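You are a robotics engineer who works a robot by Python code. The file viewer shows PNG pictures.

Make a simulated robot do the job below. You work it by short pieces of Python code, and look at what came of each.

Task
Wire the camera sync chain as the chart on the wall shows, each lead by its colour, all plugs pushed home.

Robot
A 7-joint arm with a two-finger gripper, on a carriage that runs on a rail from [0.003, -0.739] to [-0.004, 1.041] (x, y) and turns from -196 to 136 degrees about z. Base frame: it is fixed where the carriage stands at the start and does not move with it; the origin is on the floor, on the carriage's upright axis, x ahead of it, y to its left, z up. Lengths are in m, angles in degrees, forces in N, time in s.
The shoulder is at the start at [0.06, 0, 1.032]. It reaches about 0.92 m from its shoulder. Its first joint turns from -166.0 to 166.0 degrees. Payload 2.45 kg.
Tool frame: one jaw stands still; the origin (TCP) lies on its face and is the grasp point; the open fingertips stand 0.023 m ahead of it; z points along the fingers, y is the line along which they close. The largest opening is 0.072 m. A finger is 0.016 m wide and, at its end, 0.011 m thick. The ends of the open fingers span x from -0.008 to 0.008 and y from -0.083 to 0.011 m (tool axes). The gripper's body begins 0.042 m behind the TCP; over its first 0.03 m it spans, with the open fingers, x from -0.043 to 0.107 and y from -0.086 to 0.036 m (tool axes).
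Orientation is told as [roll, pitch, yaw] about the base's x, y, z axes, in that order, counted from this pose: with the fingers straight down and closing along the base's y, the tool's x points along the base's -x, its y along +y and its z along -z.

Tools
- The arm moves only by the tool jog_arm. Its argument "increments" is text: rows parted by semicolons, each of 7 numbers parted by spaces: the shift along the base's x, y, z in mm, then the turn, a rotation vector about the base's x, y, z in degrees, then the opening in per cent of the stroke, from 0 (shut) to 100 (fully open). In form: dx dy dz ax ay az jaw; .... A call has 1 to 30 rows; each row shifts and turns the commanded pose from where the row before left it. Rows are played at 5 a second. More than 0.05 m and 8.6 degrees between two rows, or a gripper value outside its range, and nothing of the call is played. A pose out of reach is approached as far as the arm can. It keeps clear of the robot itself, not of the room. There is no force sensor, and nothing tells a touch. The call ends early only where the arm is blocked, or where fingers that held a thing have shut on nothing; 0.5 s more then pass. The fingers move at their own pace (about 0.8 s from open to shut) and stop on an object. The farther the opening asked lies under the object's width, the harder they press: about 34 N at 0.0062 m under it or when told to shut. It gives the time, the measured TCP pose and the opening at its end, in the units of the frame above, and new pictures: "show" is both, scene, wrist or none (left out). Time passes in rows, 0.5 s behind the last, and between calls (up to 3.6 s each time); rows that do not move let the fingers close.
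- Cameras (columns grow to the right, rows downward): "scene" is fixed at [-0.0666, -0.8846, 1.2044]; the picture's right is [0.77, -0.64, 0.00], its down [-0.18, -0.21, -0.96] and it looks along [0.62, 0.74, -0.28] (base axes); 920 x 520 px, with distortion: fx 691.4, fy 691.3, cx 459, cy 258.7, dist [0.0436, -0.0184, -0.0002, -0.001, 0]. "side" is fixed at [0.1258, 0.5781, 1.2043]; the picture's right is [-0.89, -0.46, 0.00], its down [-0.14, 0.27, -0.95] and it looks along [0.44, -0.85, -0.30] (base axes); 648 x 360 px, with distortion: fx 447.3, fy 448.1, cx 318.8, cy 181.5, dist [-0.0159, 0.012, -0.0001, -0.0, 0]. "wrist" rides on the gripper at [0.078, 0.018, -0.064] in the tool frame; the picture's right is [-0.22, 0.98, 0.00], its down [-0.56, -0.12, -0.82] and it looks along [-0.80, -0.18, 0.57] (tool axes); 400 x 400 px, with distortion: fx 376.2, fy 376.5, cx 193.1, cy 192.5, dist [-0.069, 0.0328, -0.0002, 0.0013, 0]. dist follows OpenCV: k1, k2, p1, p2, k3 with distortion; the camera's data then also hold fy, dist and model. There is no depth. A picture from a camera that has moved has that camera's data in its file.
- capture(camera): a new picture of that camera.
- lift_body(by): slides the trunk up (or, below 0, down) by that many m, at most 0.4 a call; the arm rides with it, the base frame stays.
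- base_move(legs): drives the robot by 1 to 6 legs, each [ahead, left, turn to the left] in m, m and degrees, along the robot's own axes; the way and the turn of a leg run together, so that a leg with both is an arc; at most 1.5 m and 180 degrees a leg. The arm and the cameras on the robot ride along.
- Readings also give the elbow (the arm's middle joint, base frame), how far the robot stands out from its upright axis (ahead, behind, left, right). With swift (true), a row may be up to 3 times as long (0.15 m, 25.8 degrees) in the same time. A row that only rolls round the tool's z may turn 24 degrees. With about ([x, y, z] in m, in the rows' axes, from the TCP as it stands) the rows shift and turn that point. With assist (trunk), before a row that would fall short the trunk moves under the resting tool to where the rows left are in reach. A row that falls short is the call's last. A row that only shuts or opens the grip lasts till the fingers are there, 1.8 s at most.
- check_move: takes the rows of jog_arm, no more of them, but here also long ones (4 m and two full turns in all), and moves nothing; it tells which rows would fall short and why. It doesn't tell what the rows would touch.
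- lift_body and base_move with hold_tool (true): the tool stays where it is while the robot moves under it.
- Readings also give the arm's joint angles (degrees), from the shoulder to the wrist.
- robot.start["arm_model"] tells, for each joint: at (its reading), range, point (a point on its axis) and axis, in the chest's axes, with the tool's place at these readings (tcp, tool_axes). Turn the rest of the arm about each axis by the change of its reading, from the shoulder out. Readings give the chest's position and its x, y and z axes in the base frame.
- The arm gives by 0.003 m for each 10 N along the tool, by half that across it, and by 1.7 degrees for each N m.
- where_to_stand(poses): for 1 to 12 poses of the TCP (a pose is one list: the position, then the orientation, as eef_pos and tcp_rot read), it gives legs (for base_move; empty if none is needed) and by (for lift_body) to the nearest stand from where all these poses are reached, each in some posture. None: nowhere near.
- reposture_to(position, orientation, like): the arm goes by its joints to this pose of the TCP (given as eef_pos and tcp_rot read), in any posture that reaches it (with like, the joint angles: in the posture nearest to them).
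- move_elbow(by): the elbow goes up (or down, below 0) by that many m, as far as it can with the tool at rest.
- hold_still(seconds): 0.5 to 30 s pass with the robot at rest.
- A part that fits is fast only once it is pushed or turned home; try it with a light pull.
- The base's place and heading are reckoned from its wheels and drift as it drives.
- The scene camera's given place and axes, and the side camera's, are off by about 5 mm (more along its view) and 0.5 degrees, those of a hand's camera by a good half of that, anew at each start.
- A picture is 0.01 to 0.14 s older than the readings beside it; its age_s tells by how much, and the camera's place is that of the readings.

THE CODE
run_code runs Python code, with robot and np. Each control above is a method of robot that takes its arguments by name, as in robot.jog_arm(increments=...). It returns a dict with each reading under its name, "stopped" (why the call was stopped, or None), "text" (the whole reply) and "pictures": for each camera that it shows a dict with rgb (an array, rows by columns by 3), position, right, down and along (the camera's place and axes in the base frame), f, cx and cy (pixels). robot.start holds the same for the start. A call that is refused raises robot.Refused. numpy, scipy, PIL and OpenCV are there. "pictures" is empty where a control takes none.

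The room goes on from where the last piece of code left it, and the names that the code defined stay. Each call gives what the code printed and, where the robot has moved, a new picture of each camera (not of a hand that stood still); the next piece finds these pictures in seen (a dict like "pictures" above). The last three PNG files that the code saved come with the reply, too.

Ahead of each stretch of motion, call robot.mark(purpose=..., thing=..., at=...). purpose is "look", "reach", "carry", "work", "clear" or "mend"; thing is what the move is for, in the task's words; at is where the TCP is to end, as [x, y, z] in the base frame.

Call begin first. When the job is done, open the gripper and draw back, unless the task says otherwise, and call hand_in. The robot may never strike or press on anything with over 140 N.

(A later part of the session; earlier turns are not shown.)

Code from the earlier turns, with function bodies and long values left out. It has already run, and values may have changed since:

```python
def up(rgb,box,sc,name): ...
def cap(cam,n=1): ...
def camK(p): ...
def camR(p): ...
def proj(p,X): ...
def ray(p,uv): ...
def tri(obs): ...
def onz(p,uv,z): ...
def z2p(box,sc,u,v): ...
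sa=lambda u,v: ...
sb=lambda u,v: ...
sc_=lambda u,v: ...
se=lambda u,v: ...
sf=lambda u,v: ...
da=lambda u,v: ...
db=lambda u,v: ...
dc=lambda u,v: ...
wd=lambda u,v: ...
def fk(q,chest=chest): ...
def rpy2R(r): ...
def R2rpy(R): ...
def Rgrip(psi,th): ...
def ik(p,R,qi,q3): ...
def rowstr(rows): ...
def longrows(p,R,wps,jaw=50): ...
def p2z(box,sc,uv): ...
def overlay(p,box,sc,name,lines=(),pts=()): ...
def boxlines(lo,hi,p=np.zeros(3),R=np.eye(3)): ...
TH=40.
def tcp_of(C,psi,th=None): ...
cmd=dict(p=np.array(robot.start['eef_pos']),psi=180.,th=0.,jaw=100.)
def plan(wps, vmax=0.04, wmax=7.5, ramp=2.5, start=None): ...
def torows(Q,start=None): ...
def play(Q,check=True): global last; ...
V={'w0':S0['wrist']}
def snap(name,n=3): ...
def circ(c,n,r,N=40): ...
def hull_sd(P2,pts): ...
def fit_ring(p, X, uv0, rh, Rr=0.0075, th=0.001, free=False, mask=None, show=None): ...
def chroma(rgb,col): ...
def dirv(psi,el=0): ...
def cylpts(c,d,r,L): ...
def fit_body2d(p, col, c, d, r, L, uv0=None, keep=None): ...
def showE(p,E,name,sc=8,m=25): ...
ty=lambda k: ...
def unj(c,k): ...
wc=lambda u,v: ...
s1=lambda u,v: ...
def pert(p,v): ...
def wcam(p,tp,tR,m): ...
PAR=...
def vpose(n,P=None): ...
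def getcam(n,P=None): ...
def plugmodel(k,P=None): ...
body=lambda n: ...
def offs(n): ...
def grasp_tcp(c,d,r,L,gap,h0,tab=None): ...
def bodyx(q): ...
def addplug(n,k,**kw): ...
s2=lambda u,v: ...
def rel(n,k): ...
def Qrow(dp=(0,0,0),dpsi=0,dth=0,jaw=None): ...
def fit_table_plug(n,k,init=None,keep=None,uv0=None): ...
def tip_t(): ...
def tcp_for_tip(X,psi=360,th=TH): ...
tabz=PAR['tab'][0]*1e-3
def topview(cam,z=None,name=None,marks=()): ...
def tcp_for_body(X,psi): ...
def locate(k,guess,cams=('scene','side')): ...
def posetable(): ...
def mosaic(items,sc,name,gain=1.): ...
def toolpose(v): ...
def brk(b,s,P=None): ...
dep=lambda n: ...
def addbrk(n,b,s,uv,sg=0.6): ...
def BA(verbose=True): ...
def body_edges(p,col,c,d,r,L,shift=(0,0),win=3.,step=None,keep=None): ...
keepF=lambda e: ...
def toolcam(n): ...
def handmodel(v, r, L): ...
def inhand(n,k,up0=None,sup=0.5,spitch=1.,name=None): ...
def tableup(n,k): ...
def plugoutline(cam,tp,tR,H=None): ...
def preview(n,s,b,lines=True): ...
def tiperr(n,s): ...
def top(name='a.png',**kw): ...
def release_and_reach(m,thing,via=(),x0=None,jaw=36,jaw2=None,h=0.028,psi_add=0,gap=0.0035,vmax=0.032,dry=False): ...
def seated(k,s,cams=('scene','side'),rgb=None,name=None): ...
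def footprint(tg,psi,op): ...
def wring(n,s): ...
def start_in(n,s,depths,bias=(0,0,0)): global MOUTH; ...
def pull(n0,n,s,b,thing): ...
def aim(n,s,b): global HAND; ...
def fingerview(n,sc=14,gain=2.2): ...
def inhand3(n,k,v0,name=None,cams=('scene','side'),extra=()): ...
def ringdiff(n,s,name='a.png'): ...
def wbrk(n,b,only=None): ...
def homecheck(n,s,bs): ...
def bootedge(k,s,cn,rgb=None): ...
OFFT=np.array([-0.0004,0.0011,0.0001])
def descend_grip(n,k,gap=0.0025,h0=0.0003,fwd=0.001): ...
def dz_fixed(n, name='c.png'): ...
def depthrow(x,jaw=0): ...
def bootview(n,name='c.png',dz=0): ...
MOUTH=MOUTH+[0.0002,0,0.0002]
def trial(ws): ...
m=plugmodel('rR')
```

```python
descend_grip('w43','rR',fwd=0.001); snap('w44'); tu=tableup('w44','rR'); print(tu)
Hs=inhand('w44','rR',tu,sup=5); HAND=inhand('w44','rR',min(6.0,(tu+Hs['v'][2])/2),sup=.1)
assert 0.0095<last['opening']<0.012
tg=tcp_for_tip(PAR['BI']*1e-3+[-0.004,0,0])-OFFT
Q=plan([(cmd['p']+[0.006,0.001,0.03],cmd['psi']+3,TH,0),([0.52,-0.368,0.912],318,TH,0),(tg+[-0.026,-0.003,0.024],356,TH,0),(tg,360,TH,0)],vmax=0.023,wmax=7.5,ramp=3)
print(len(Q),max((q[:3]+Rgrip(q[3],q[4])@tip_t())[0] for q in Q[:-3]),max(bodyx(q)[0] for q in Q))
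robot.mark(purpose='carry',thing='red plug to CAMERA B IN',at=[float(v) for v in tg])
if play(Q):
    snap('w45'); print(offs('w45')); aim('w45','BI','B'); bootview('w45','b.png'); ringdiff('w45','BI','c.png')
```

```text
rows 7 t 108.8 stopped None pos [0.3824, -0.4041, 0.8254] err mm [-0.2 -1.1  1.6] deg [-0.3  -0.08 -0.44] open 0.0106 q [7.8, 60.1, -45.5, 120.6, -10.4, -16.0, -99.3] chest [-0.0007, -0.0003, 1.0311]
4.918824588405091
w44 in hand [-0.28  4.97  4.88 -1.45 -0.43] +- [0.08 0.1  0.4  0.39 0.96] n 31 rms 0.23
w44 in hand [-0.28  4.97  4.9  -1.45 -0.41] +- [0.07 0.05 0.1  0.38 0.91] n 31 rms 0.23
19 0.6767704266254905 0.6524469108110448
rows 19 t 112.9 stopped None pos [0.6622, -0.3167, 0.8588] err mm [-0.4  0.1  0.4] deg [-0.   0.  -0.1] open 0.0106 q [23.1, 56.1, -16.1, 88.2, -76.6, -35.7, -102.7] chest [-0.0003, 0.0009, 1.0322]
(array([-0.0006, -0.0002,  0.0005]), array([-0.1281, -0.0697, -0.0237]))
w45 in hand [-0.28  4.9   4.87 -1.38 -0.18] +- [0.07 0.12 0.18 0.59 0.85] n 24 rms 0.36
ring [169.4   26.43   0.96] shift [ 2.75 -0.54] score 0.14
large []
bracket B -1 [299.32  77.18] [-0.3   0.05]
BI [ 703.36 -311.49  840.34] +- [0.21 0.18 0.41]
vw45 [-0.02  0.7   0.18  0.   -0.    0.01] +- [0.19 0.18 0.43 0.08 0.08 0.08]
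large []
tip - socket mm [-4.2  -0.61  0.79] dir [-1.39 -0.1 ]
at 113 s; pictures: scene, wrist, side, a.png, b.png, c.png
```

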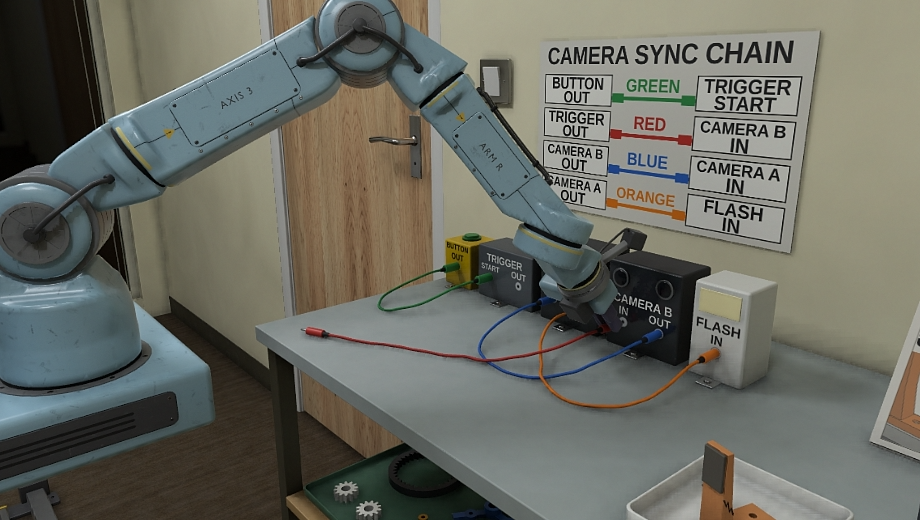

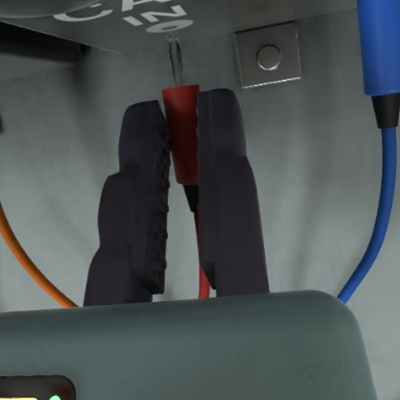

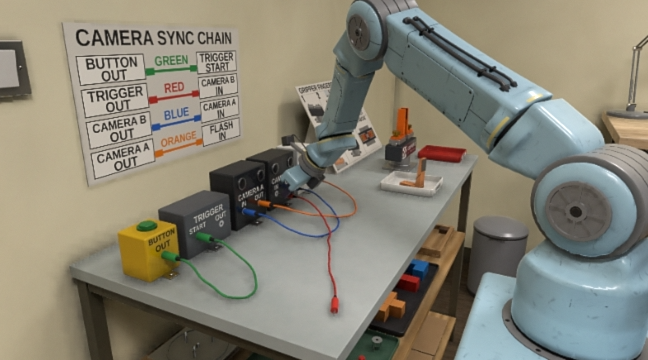

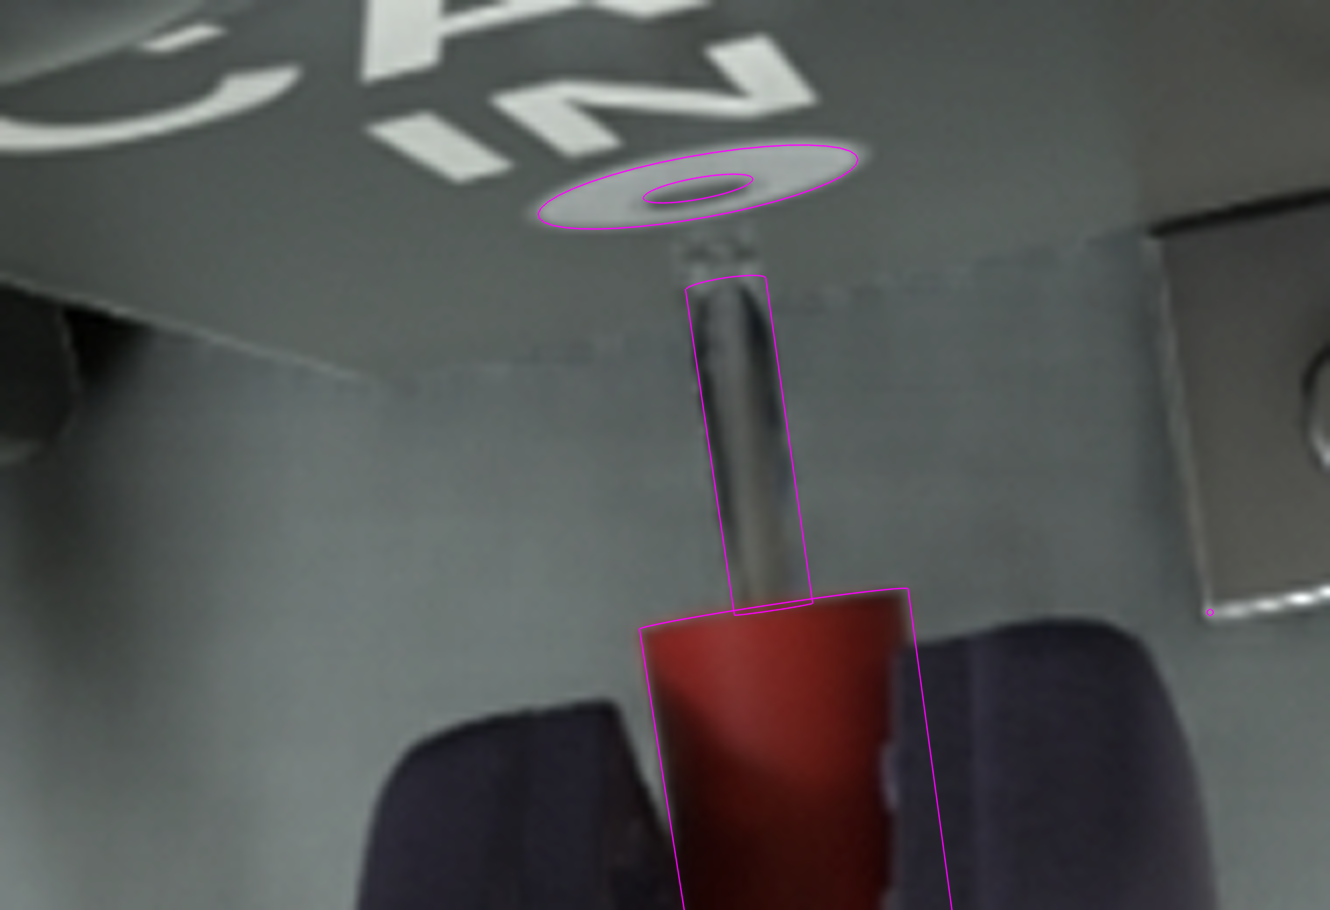

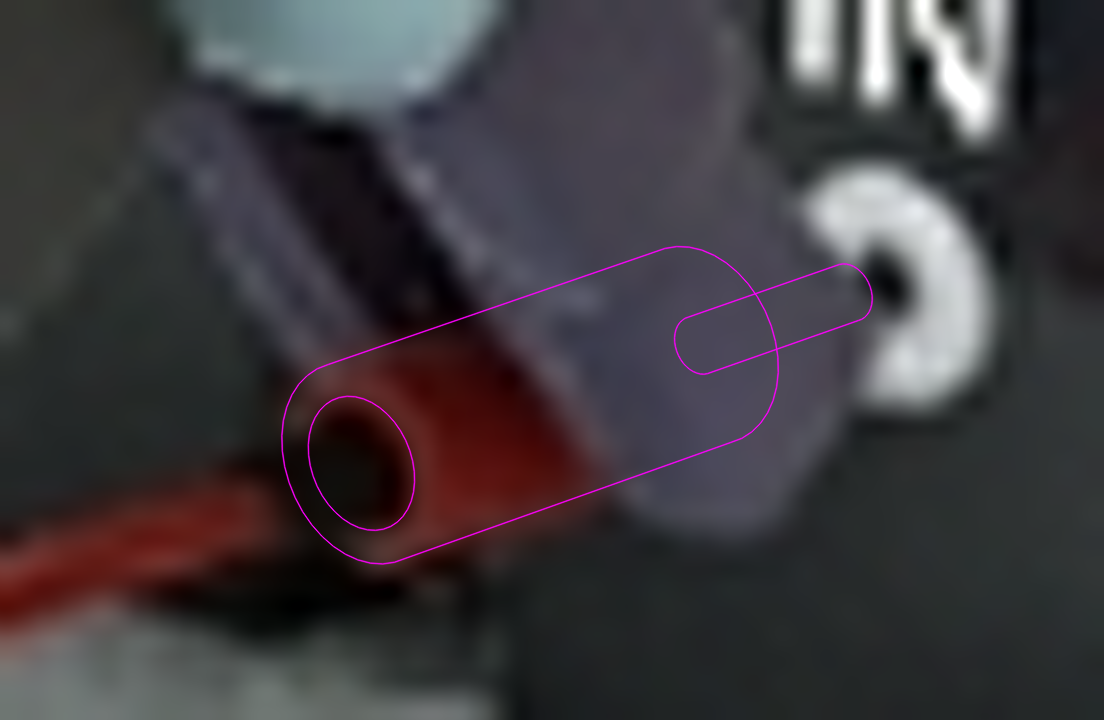

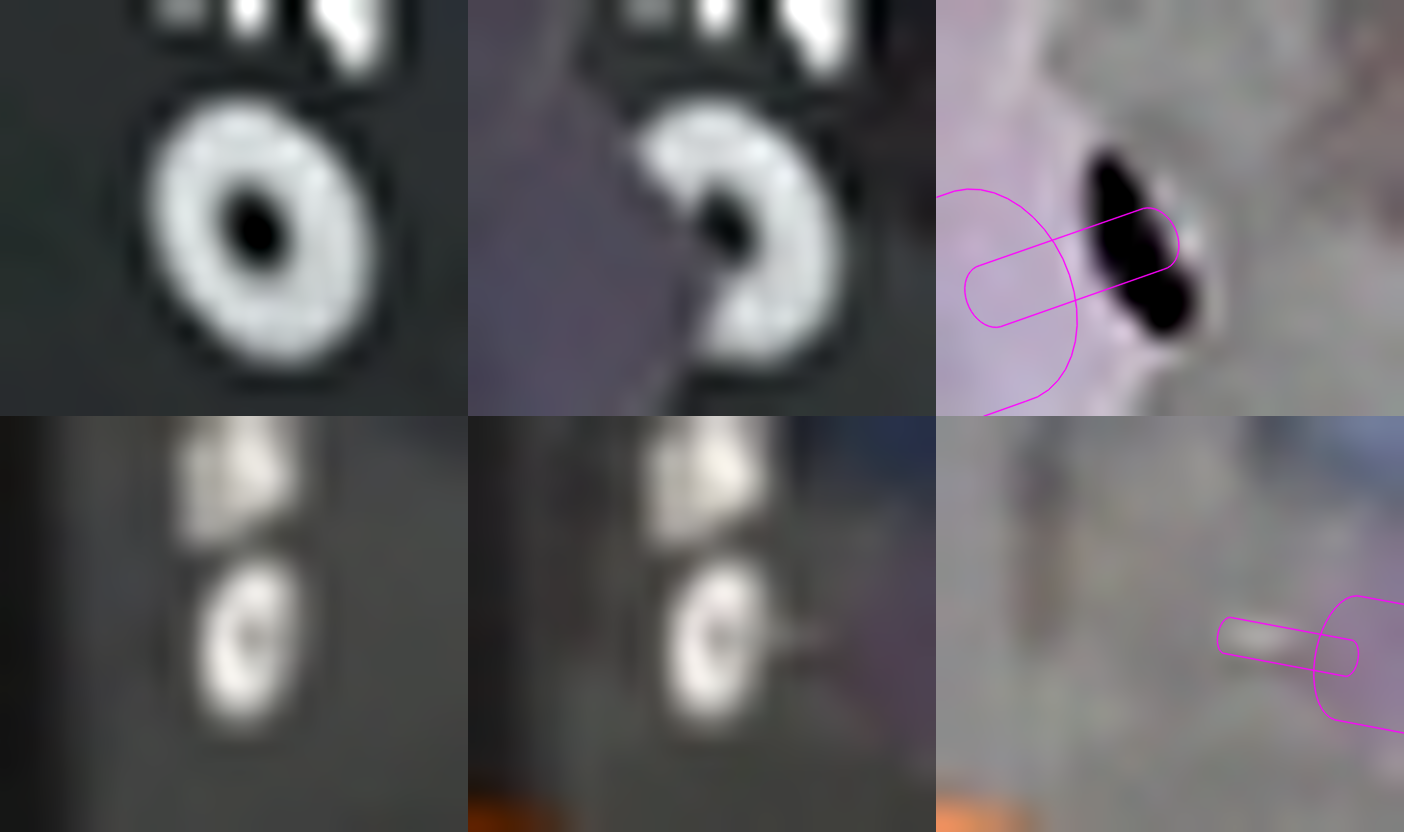

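```python
robot.mark(purpose='work',thing='push red plug into CAMERA B IN',at=[float(v) for v in tcp_for_tip(PAR['BI']*1e-3+[0.014,0,0])])
start_in('w45','BI',[-3,-1.5,0.3,2.3,4.5],(0,0.15,-0.6)); snap('w46'); print(offs('w46'))
homecheck('w46','BI','B')
mosaic([(V['w45']['rgb'],(130,10,230,200)),(V['w46']['rgb'],(130,10,230,200))],6,'c.png',1.6)
```

```text
err [-4.2  -0.46  0.19] -1.56
rows 5 t 114.2 stopped None pos [0.6689, -0.3167, 0.858] err mm [-2.5  0.2 -0.2] deg [ 0.   -0.1   0.06] open 0.0106 q [23.0, 56.9, -16.2, 86.3, -78.5, -36.4, -100.5] chest [-0.0004, 0.0009, 1.0321]
(array([-0.0023,  0.0004,  0.0003]), array([-0.0897, -0.004 ,  0.0385]))
bracket B -1 [301.99  97.26] [0.16 0.38]
vw46 [ 0.12  0.03 -0.01  0.   -0.    0.  ] +- [0.25 0.26 0.5  0.08 0.08 0.08]
large []
w46 depth [ 2.92 -0.15  0.16]
at 114 s; pictures: scene, wrist, side, c.png
```

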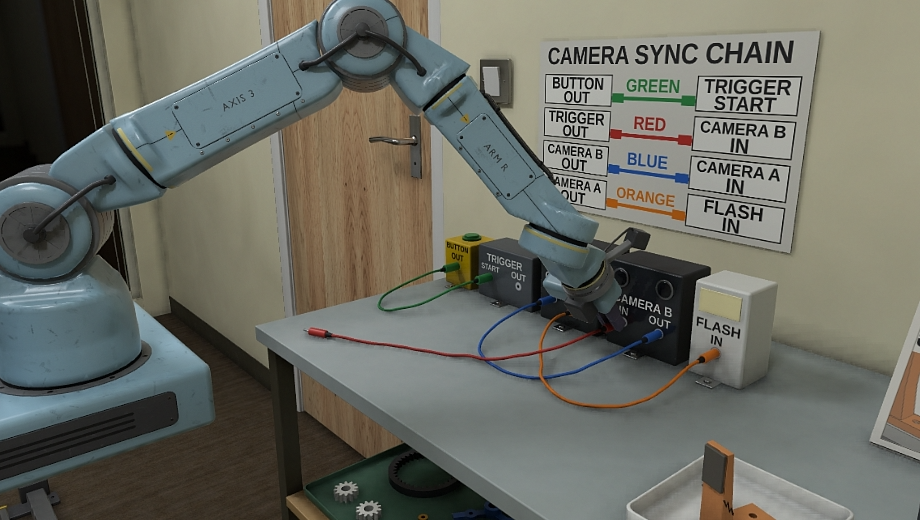

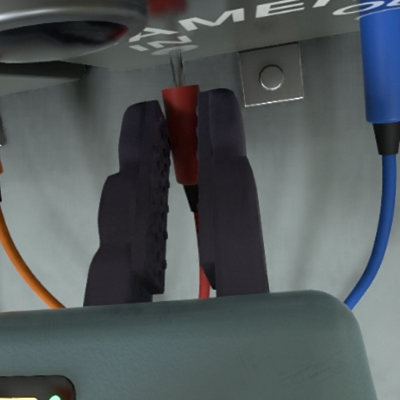

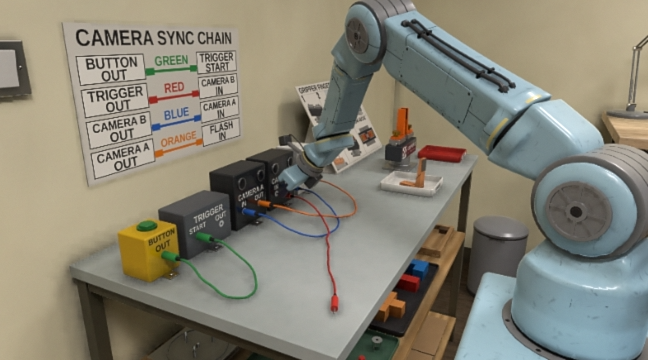

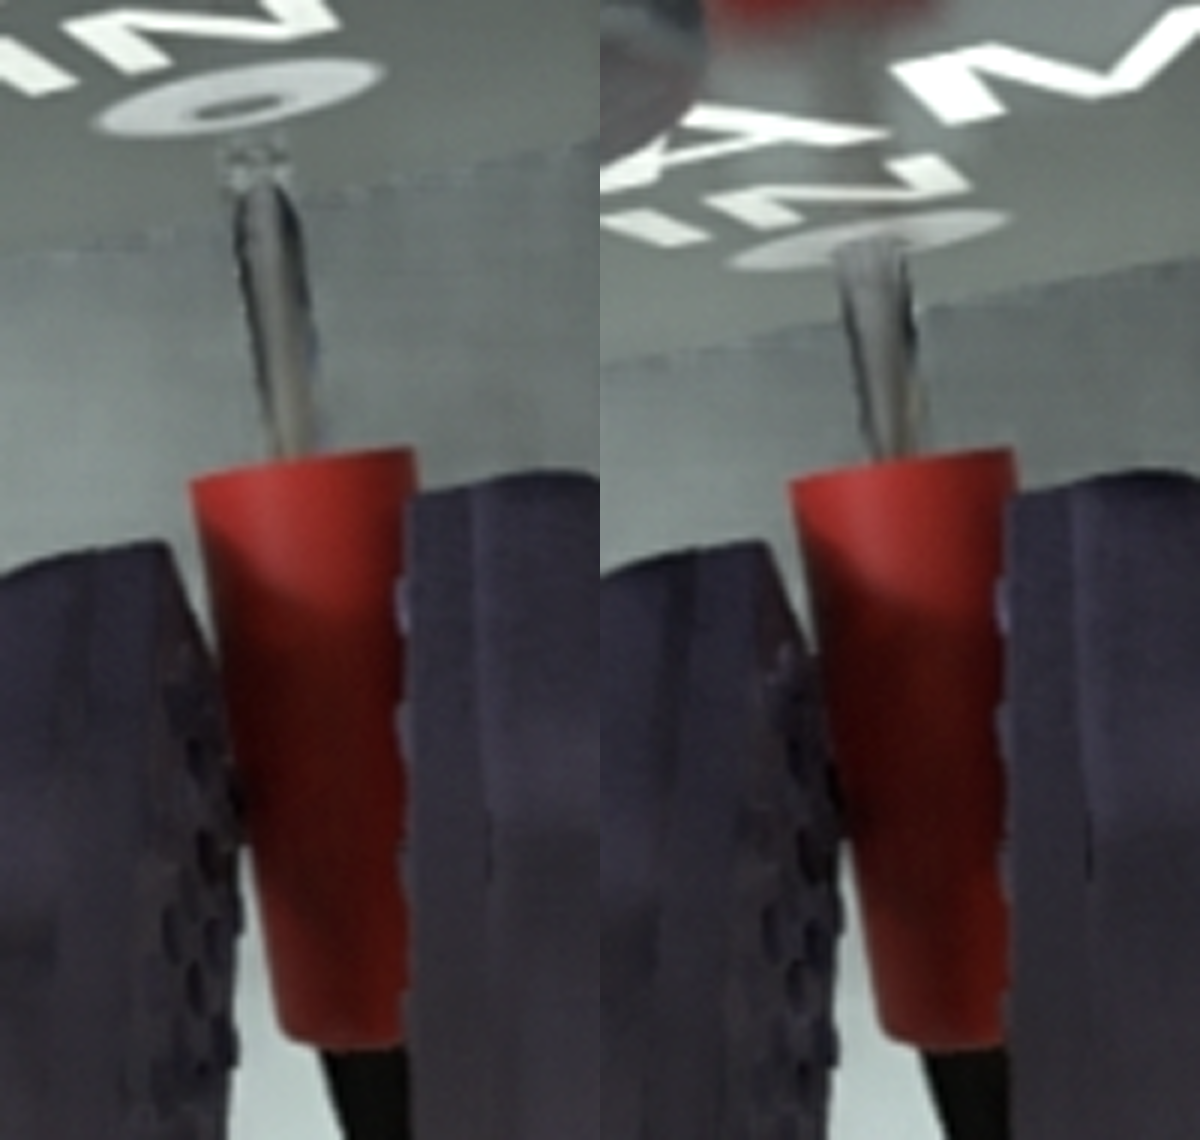

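```python
MOUTH=MOUTH+[0.0003,0,0]
play([depthrow(x) for x in(7,11,15,18,20,20)],False); snap('w47'); print(offs('w47')); homecheck('w47','BI','B')
mosaic([(V['w46']['rgb'],(130,30,230,200)),(V['w47']['rgb'],(130,30,230,200))],6,'c.png',1.6)
if tiperr('w47','BI')[0][0]>0.0136: pull('w47','w48','BI','B','red plug in CAMERA B IN')
top('b.png');
```

```text
rows 6 t 115.5 stopped None pos [0.6814, -0.3166, 0.8582] err mm [-5.8  0.3  0.5] deg [-0.    0.2   0.06] open 0.0106 q [22.3, 58.1, -16.9, 83.3, -81.6, -36.5, -96.1] chest [-0.0003, 0.0009, 1.0329]
(array([-0.0061,  0.0007,  0.0004]), array([-0.0767,  0.3118,  0.0956]))
bracket B -1 [303.07 125.17] [-2.21 -1.42]
vw47 [-0.49 -0.6   0.13 -0.02  0.01 -0.01] +- [0.26 0.26 0.5  0.08 0.08 0.08]
large []
w47 depth [14.21 -0.51 -0.3 ]
rows 2 t 116.2 stopped None pos [0.6811, -0.3163, 0.858] err mm [ 1.1  0.6 -0.2] deg [-0.15 -0.4  -0.27] open 0.0106 q [22.5, 57.7, -16.4, 84.4, -79.4, -35.8, -98.7] chest [-0.0004, -0.0001, 1.0332]
(array([ 0.001 ,  0.0007, -0.0002]), array([-0.2355, -0.3167, -0.2818]))
bracket B -1 [303.47 125.25] [-1.37 -1.83]
vw48 [-0.59 -0.34  0.1  -0.01  0.01 -0.01] +- [0.26 0.26 0.5  0.08 0.08 0.08]
large []
w48 depth [14.16 -0.55 -0.04]
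at 116 s; pictures: scene, wrist, side, c.png, a.png, b.png
```

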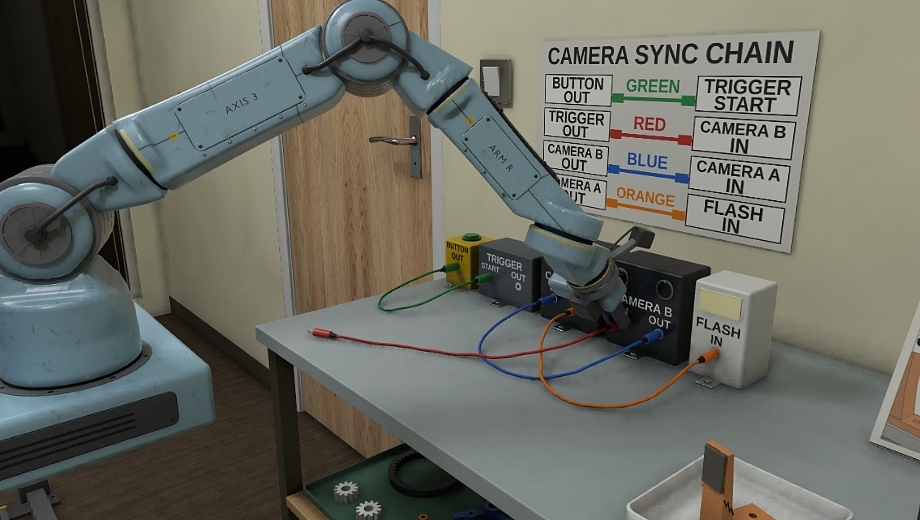

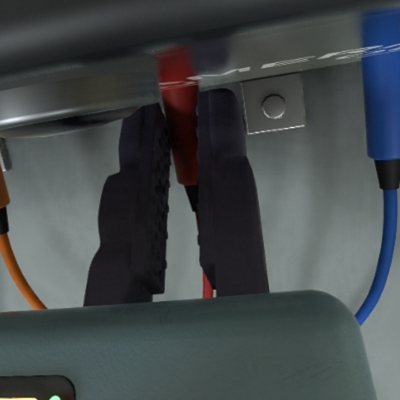

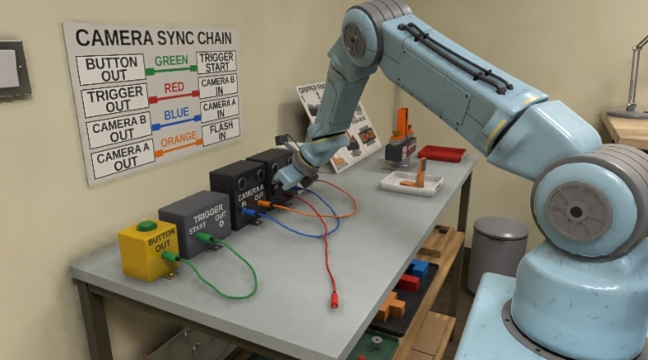

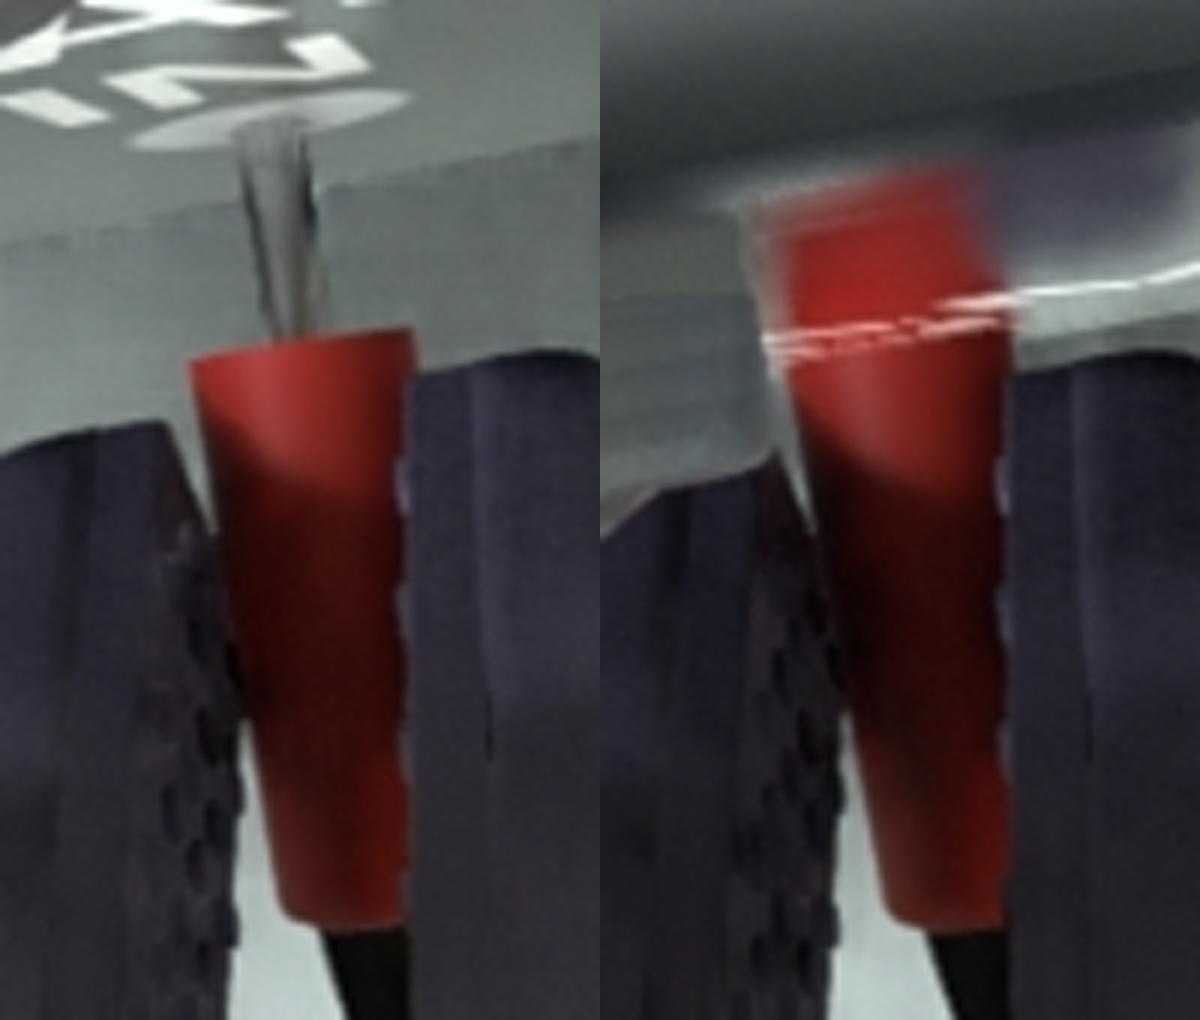

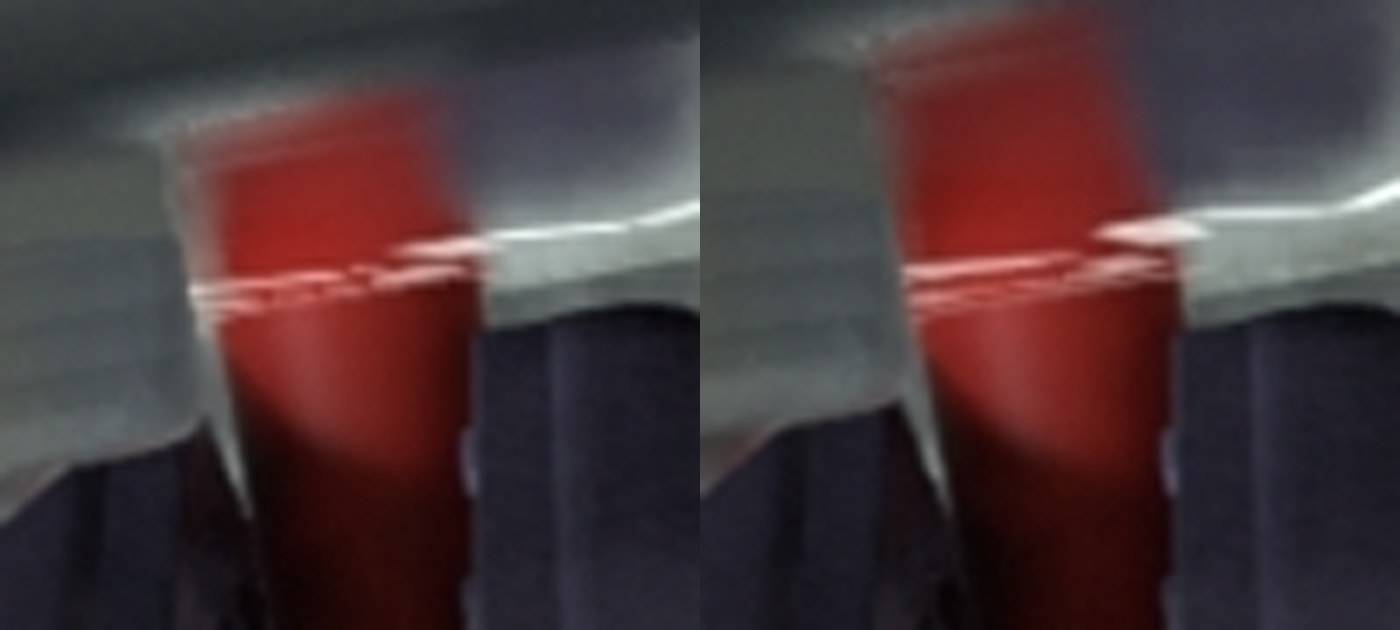

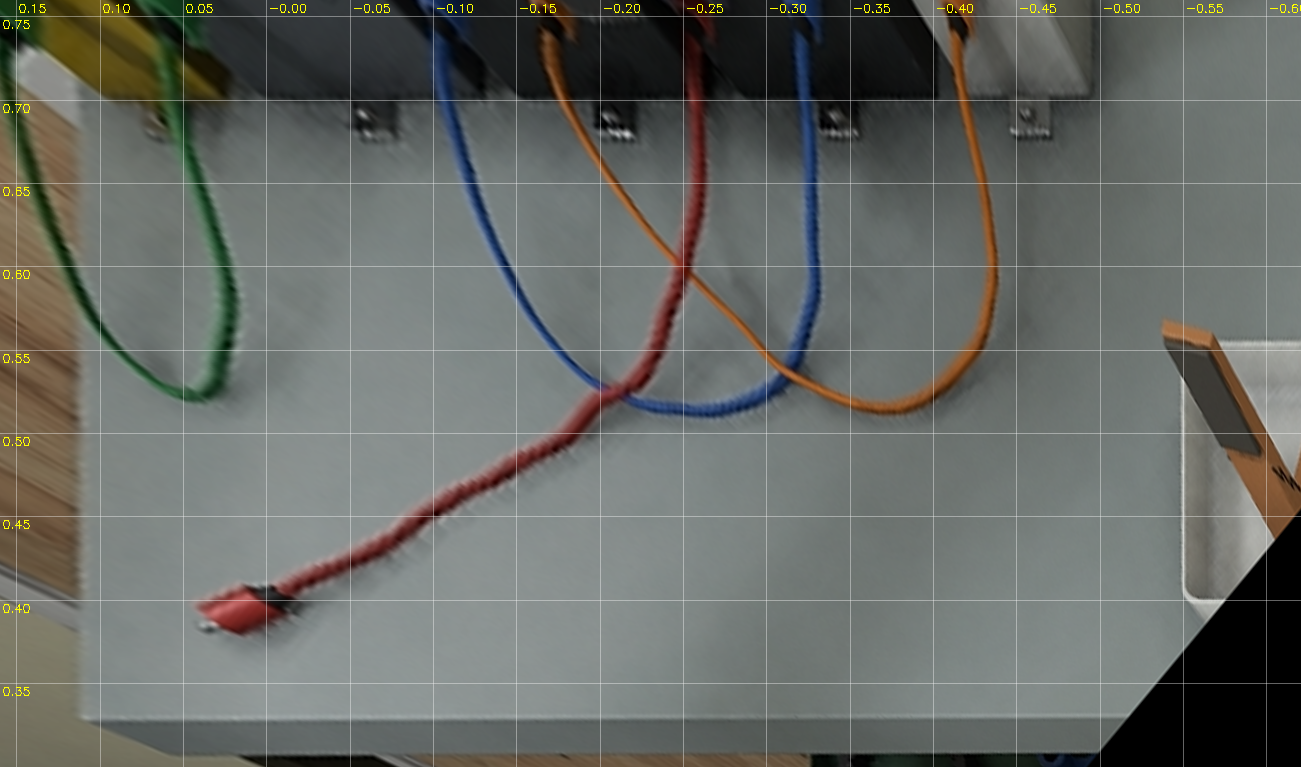

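```python
g=onz(getcam('scene'),(322,333),tabz+0.006); m=locate('rL2',[g[0],g[1],113])
tg,psi=grasp_tcp(*m,0.0025,0.0003); print(tg,psi)
trial([([0.66,-0.32,0.89],363),([0.54,-0.15,0.905],418),(tg+[0,0,0.025],psi),(tg,psi+3),(tg+[0.005,-0.005,0.03],psi-3),([0.54,-0.07,0.9],410),([0.68,-0.10,0.857],360)])
Q=release_and_reach(m,'red lead, free plug',via=[([0.54,-0.15,0.905],418)],jaw=32,h=0.024,vmax=0.034,dry=True)
```

```text
rL2 [391.1   7.8 114.3] n [45, 39] rms 0.37
[0.4034 0.0012 0.8235] 474.3360576764637
every row is in reach
18 max body x 0.6676
every row is in reach
at 116 s; pictures: scene, wrist, side
```

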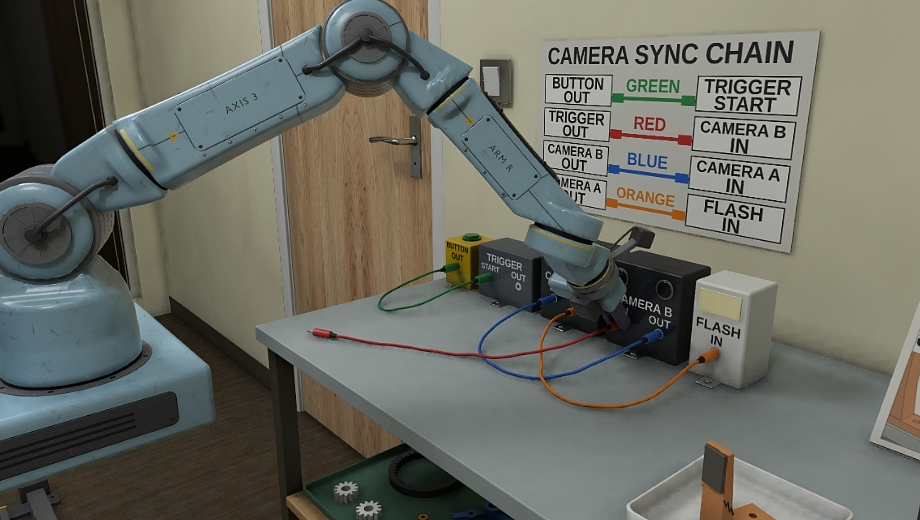

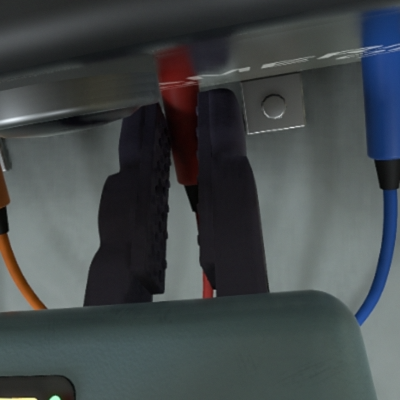

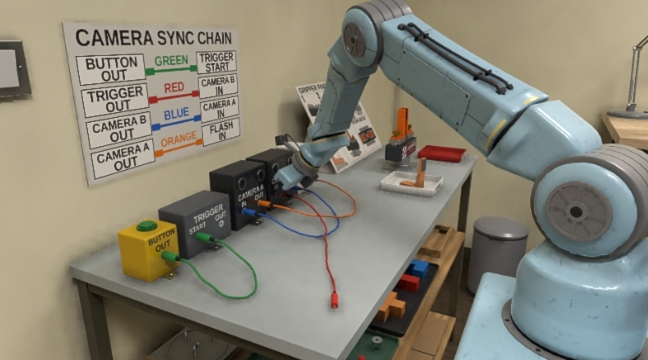

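```python
Q=release_and_reach(m,'red lead, free plug',via=[([0.54,-0.15,0.905],418)],jaw=32,h=0.024,vmax=0.034)
snap('w49'); print(offs('w49'),cmd['psi'])
E=addplug('w49','rL2',keep=keepF); BA(['rL2','vw49','tab']); rel('w49','rL2')
```

```text
18 max body x 0.6676
rows 1 t 116.8 stopped None pos [0.6774, -0.3166, 0.8583] err mm [-2.6  0.3  0.1] deg [ 0.   -0.1  -0.14] open 0.0222 q [22.6, 57.7, -16.4, 84.5, -79.8, -36.2, -98.4] chest [-0.0009, 0.0001, 1.0332]
rows 18 t 120.8 stopped None pos [0.4048, -0.0025, 0.8474] err mm [-1.2 -0.2 -0.7] deg [-0.09  0.21  0.06] open 0.0222 q [8.7, 44.2, -8.5, 125.2, -116.8, -60.3, -157.5] chest [-0.0009, 0.0001, 1.0332]
(array([-0.0017, -0.0005, -0.0001]), array([-0.0907,  0.1567,  0.0543])) 474.3360576764637
tab [800.36] +- [0.36]
rL2 [390.92   7.68 115.26] +- [0.38 0.44 0.47]
vw49 [ 0.08  0.09  0.12  0.   -0.   -0.  ] +- [0.35 0.42 0.45 0.08 0.08 0.08]
large []
corner above table 24.95, gap 1.82, behind front 21.46, yaw diff 0.87
at 121 s; pictures: scene, wrist, side
```

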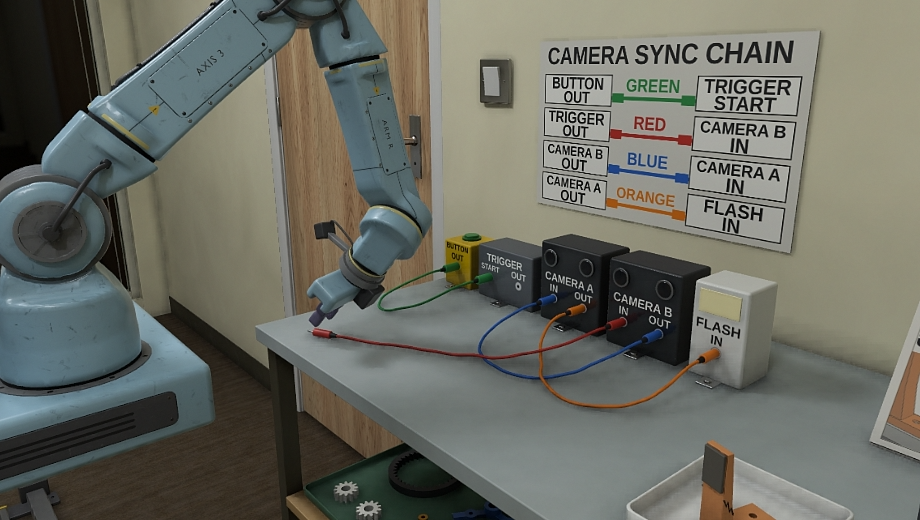

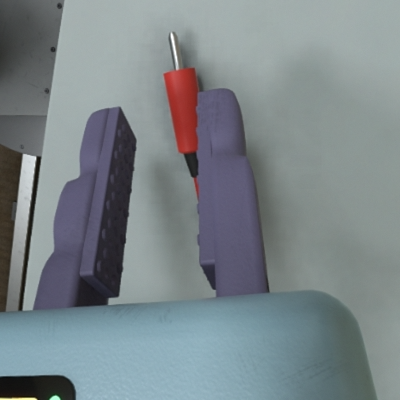

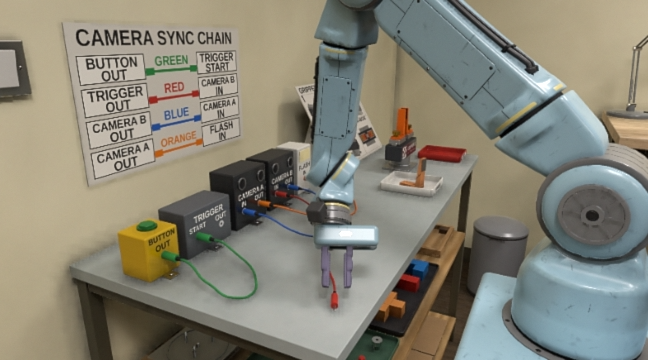

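```python
descend_grip('w49','rL2',fwd=0.001); snap('w50'); tu=tableup('w50','rL2'); Hs=inhand('w50','rL2',tu,sup=5); print(tu,Hs['v']); HAND=inhand('w50','rL2',min(6,(tu+Hs['v'][2])/2),sup=.1); print(HAND)
```

```text
rows 7 t 122.7 stopped None pos [0.4023, 0.0017, 0.8237] err mm [-1.5  0.1  0.3] deg [-0.1   0.21 -0.16] open 0.0103 q [8.8, 47.8, -7.4, 124.8, -115.9, -57.4, -161.1] chest [-0.0009, 0.0002, 1.0332]
w50 in hand [2.03 5.05 5.65 0.69 0.31] +- [0.06 0.08 0.32 0.27 0.86] n 45 rms 0.24
5.9852016822783405 [2.0322 5.0518 5.6523 0.6893 0.3129]
w50 in hand [2.04 5.01 5.81 0.7  0.38] +- [0.06 0.04 0.1  0.27 0.84] n 44 rms 0.24
{'k': 'rL2', 'c': array([-0.0027, -0.005 ,  0.0199]), 'd': array([ 0.7703, -0.0122,  0.6376]), 'r': np.float64(0.006006396413147428), 'L': np.float64(0.029984822489917774), 'pin': 0.0138, 'v': array([2.0359, 5.0103, 5.8055, 0.6981, 0.3833])}
at 123 s; pictures: scene, wrist, side
```

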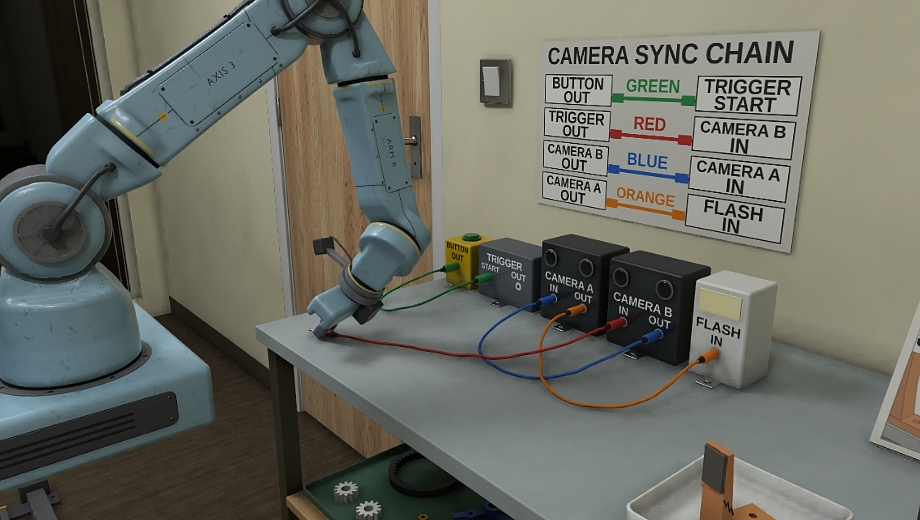

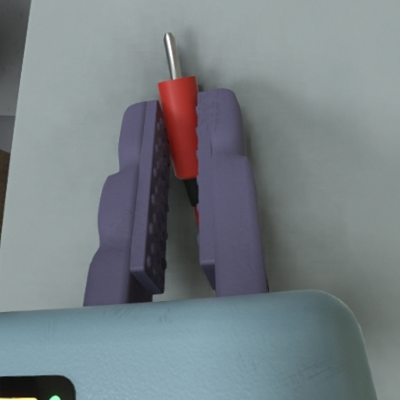

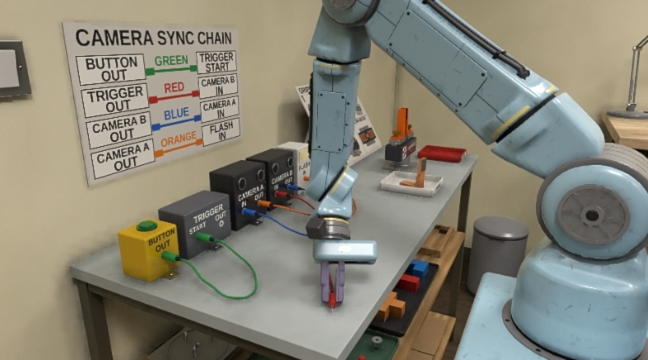

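```python
assert 0.0095<last['opening']<0.012
tg=tcp_for_tip(PAR['TO']*1e-3+[-0.004,0,0])-OFFT
Q=plan([(cmd['p']+[0.005,-0.005,0.03],cmd['psi']-3,TH,0),([0.54,-0.07,0.905],410,TH,0),(tg+[-0.024,0.001,0.02],364,TH,0),(tg,360,TH,0)],vmax=0.023,wmax=7.5,ramp=3)
print(len(Q),tg,'max body x',max(bodyx(q)[0] for q in Q))
robot.mark(purpose='carry',thing='red lead plug to Trigger OUT',at=[float(v) for v in tg])
r=play(Q)
if r is not None:
    n='w51'; snap(n); aim(n,'TO','T'); bootview(n,'b.png'); ringdiff(n,'TO','c.png')
```

```text
21 [ 0.6596 -0.1029  0.857 ] max body x 0.6494900470473322
rows 21 t 127.2 stopped None pos [0.6589, -0.1029, 0.858] err mm [-0.7 -0.   1. ] deg [ 0.23  0.1  -0.31] open 0.0103 q [3.5, 48.3, -11.9, 108.3, -35.3, -24.9, -136.8] chest [-0.0008, 0.0002, 1.0332]
w51 in hand [ 1.99  4.99  5.85  0.85 -0.2 ] +- [0.07 0.06 0.19 0.29 0.86] n 37 rms 0.28
ring [161.22  20.53   0.94] shift [1.29 1.1 ] score 0.13
large []
bracket T 1 [ 86.93 110.85] [-0.26  0.25]
TO [702.68 -96.4  840.28] +- [0.23 0.19 0.42]
vw51 [ 0.32  0.26  0.02 -0.   -0.01  0.  ] +- [0.22 0.2  0.44 0.08 0.08 0.08]
large []
tip - socket mm [-3.97 -1.48  1.32] dir [ 0.58 -0.17]
at 127 s; pictures: scene, wrist, side, a.png, b.png, c.png
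```

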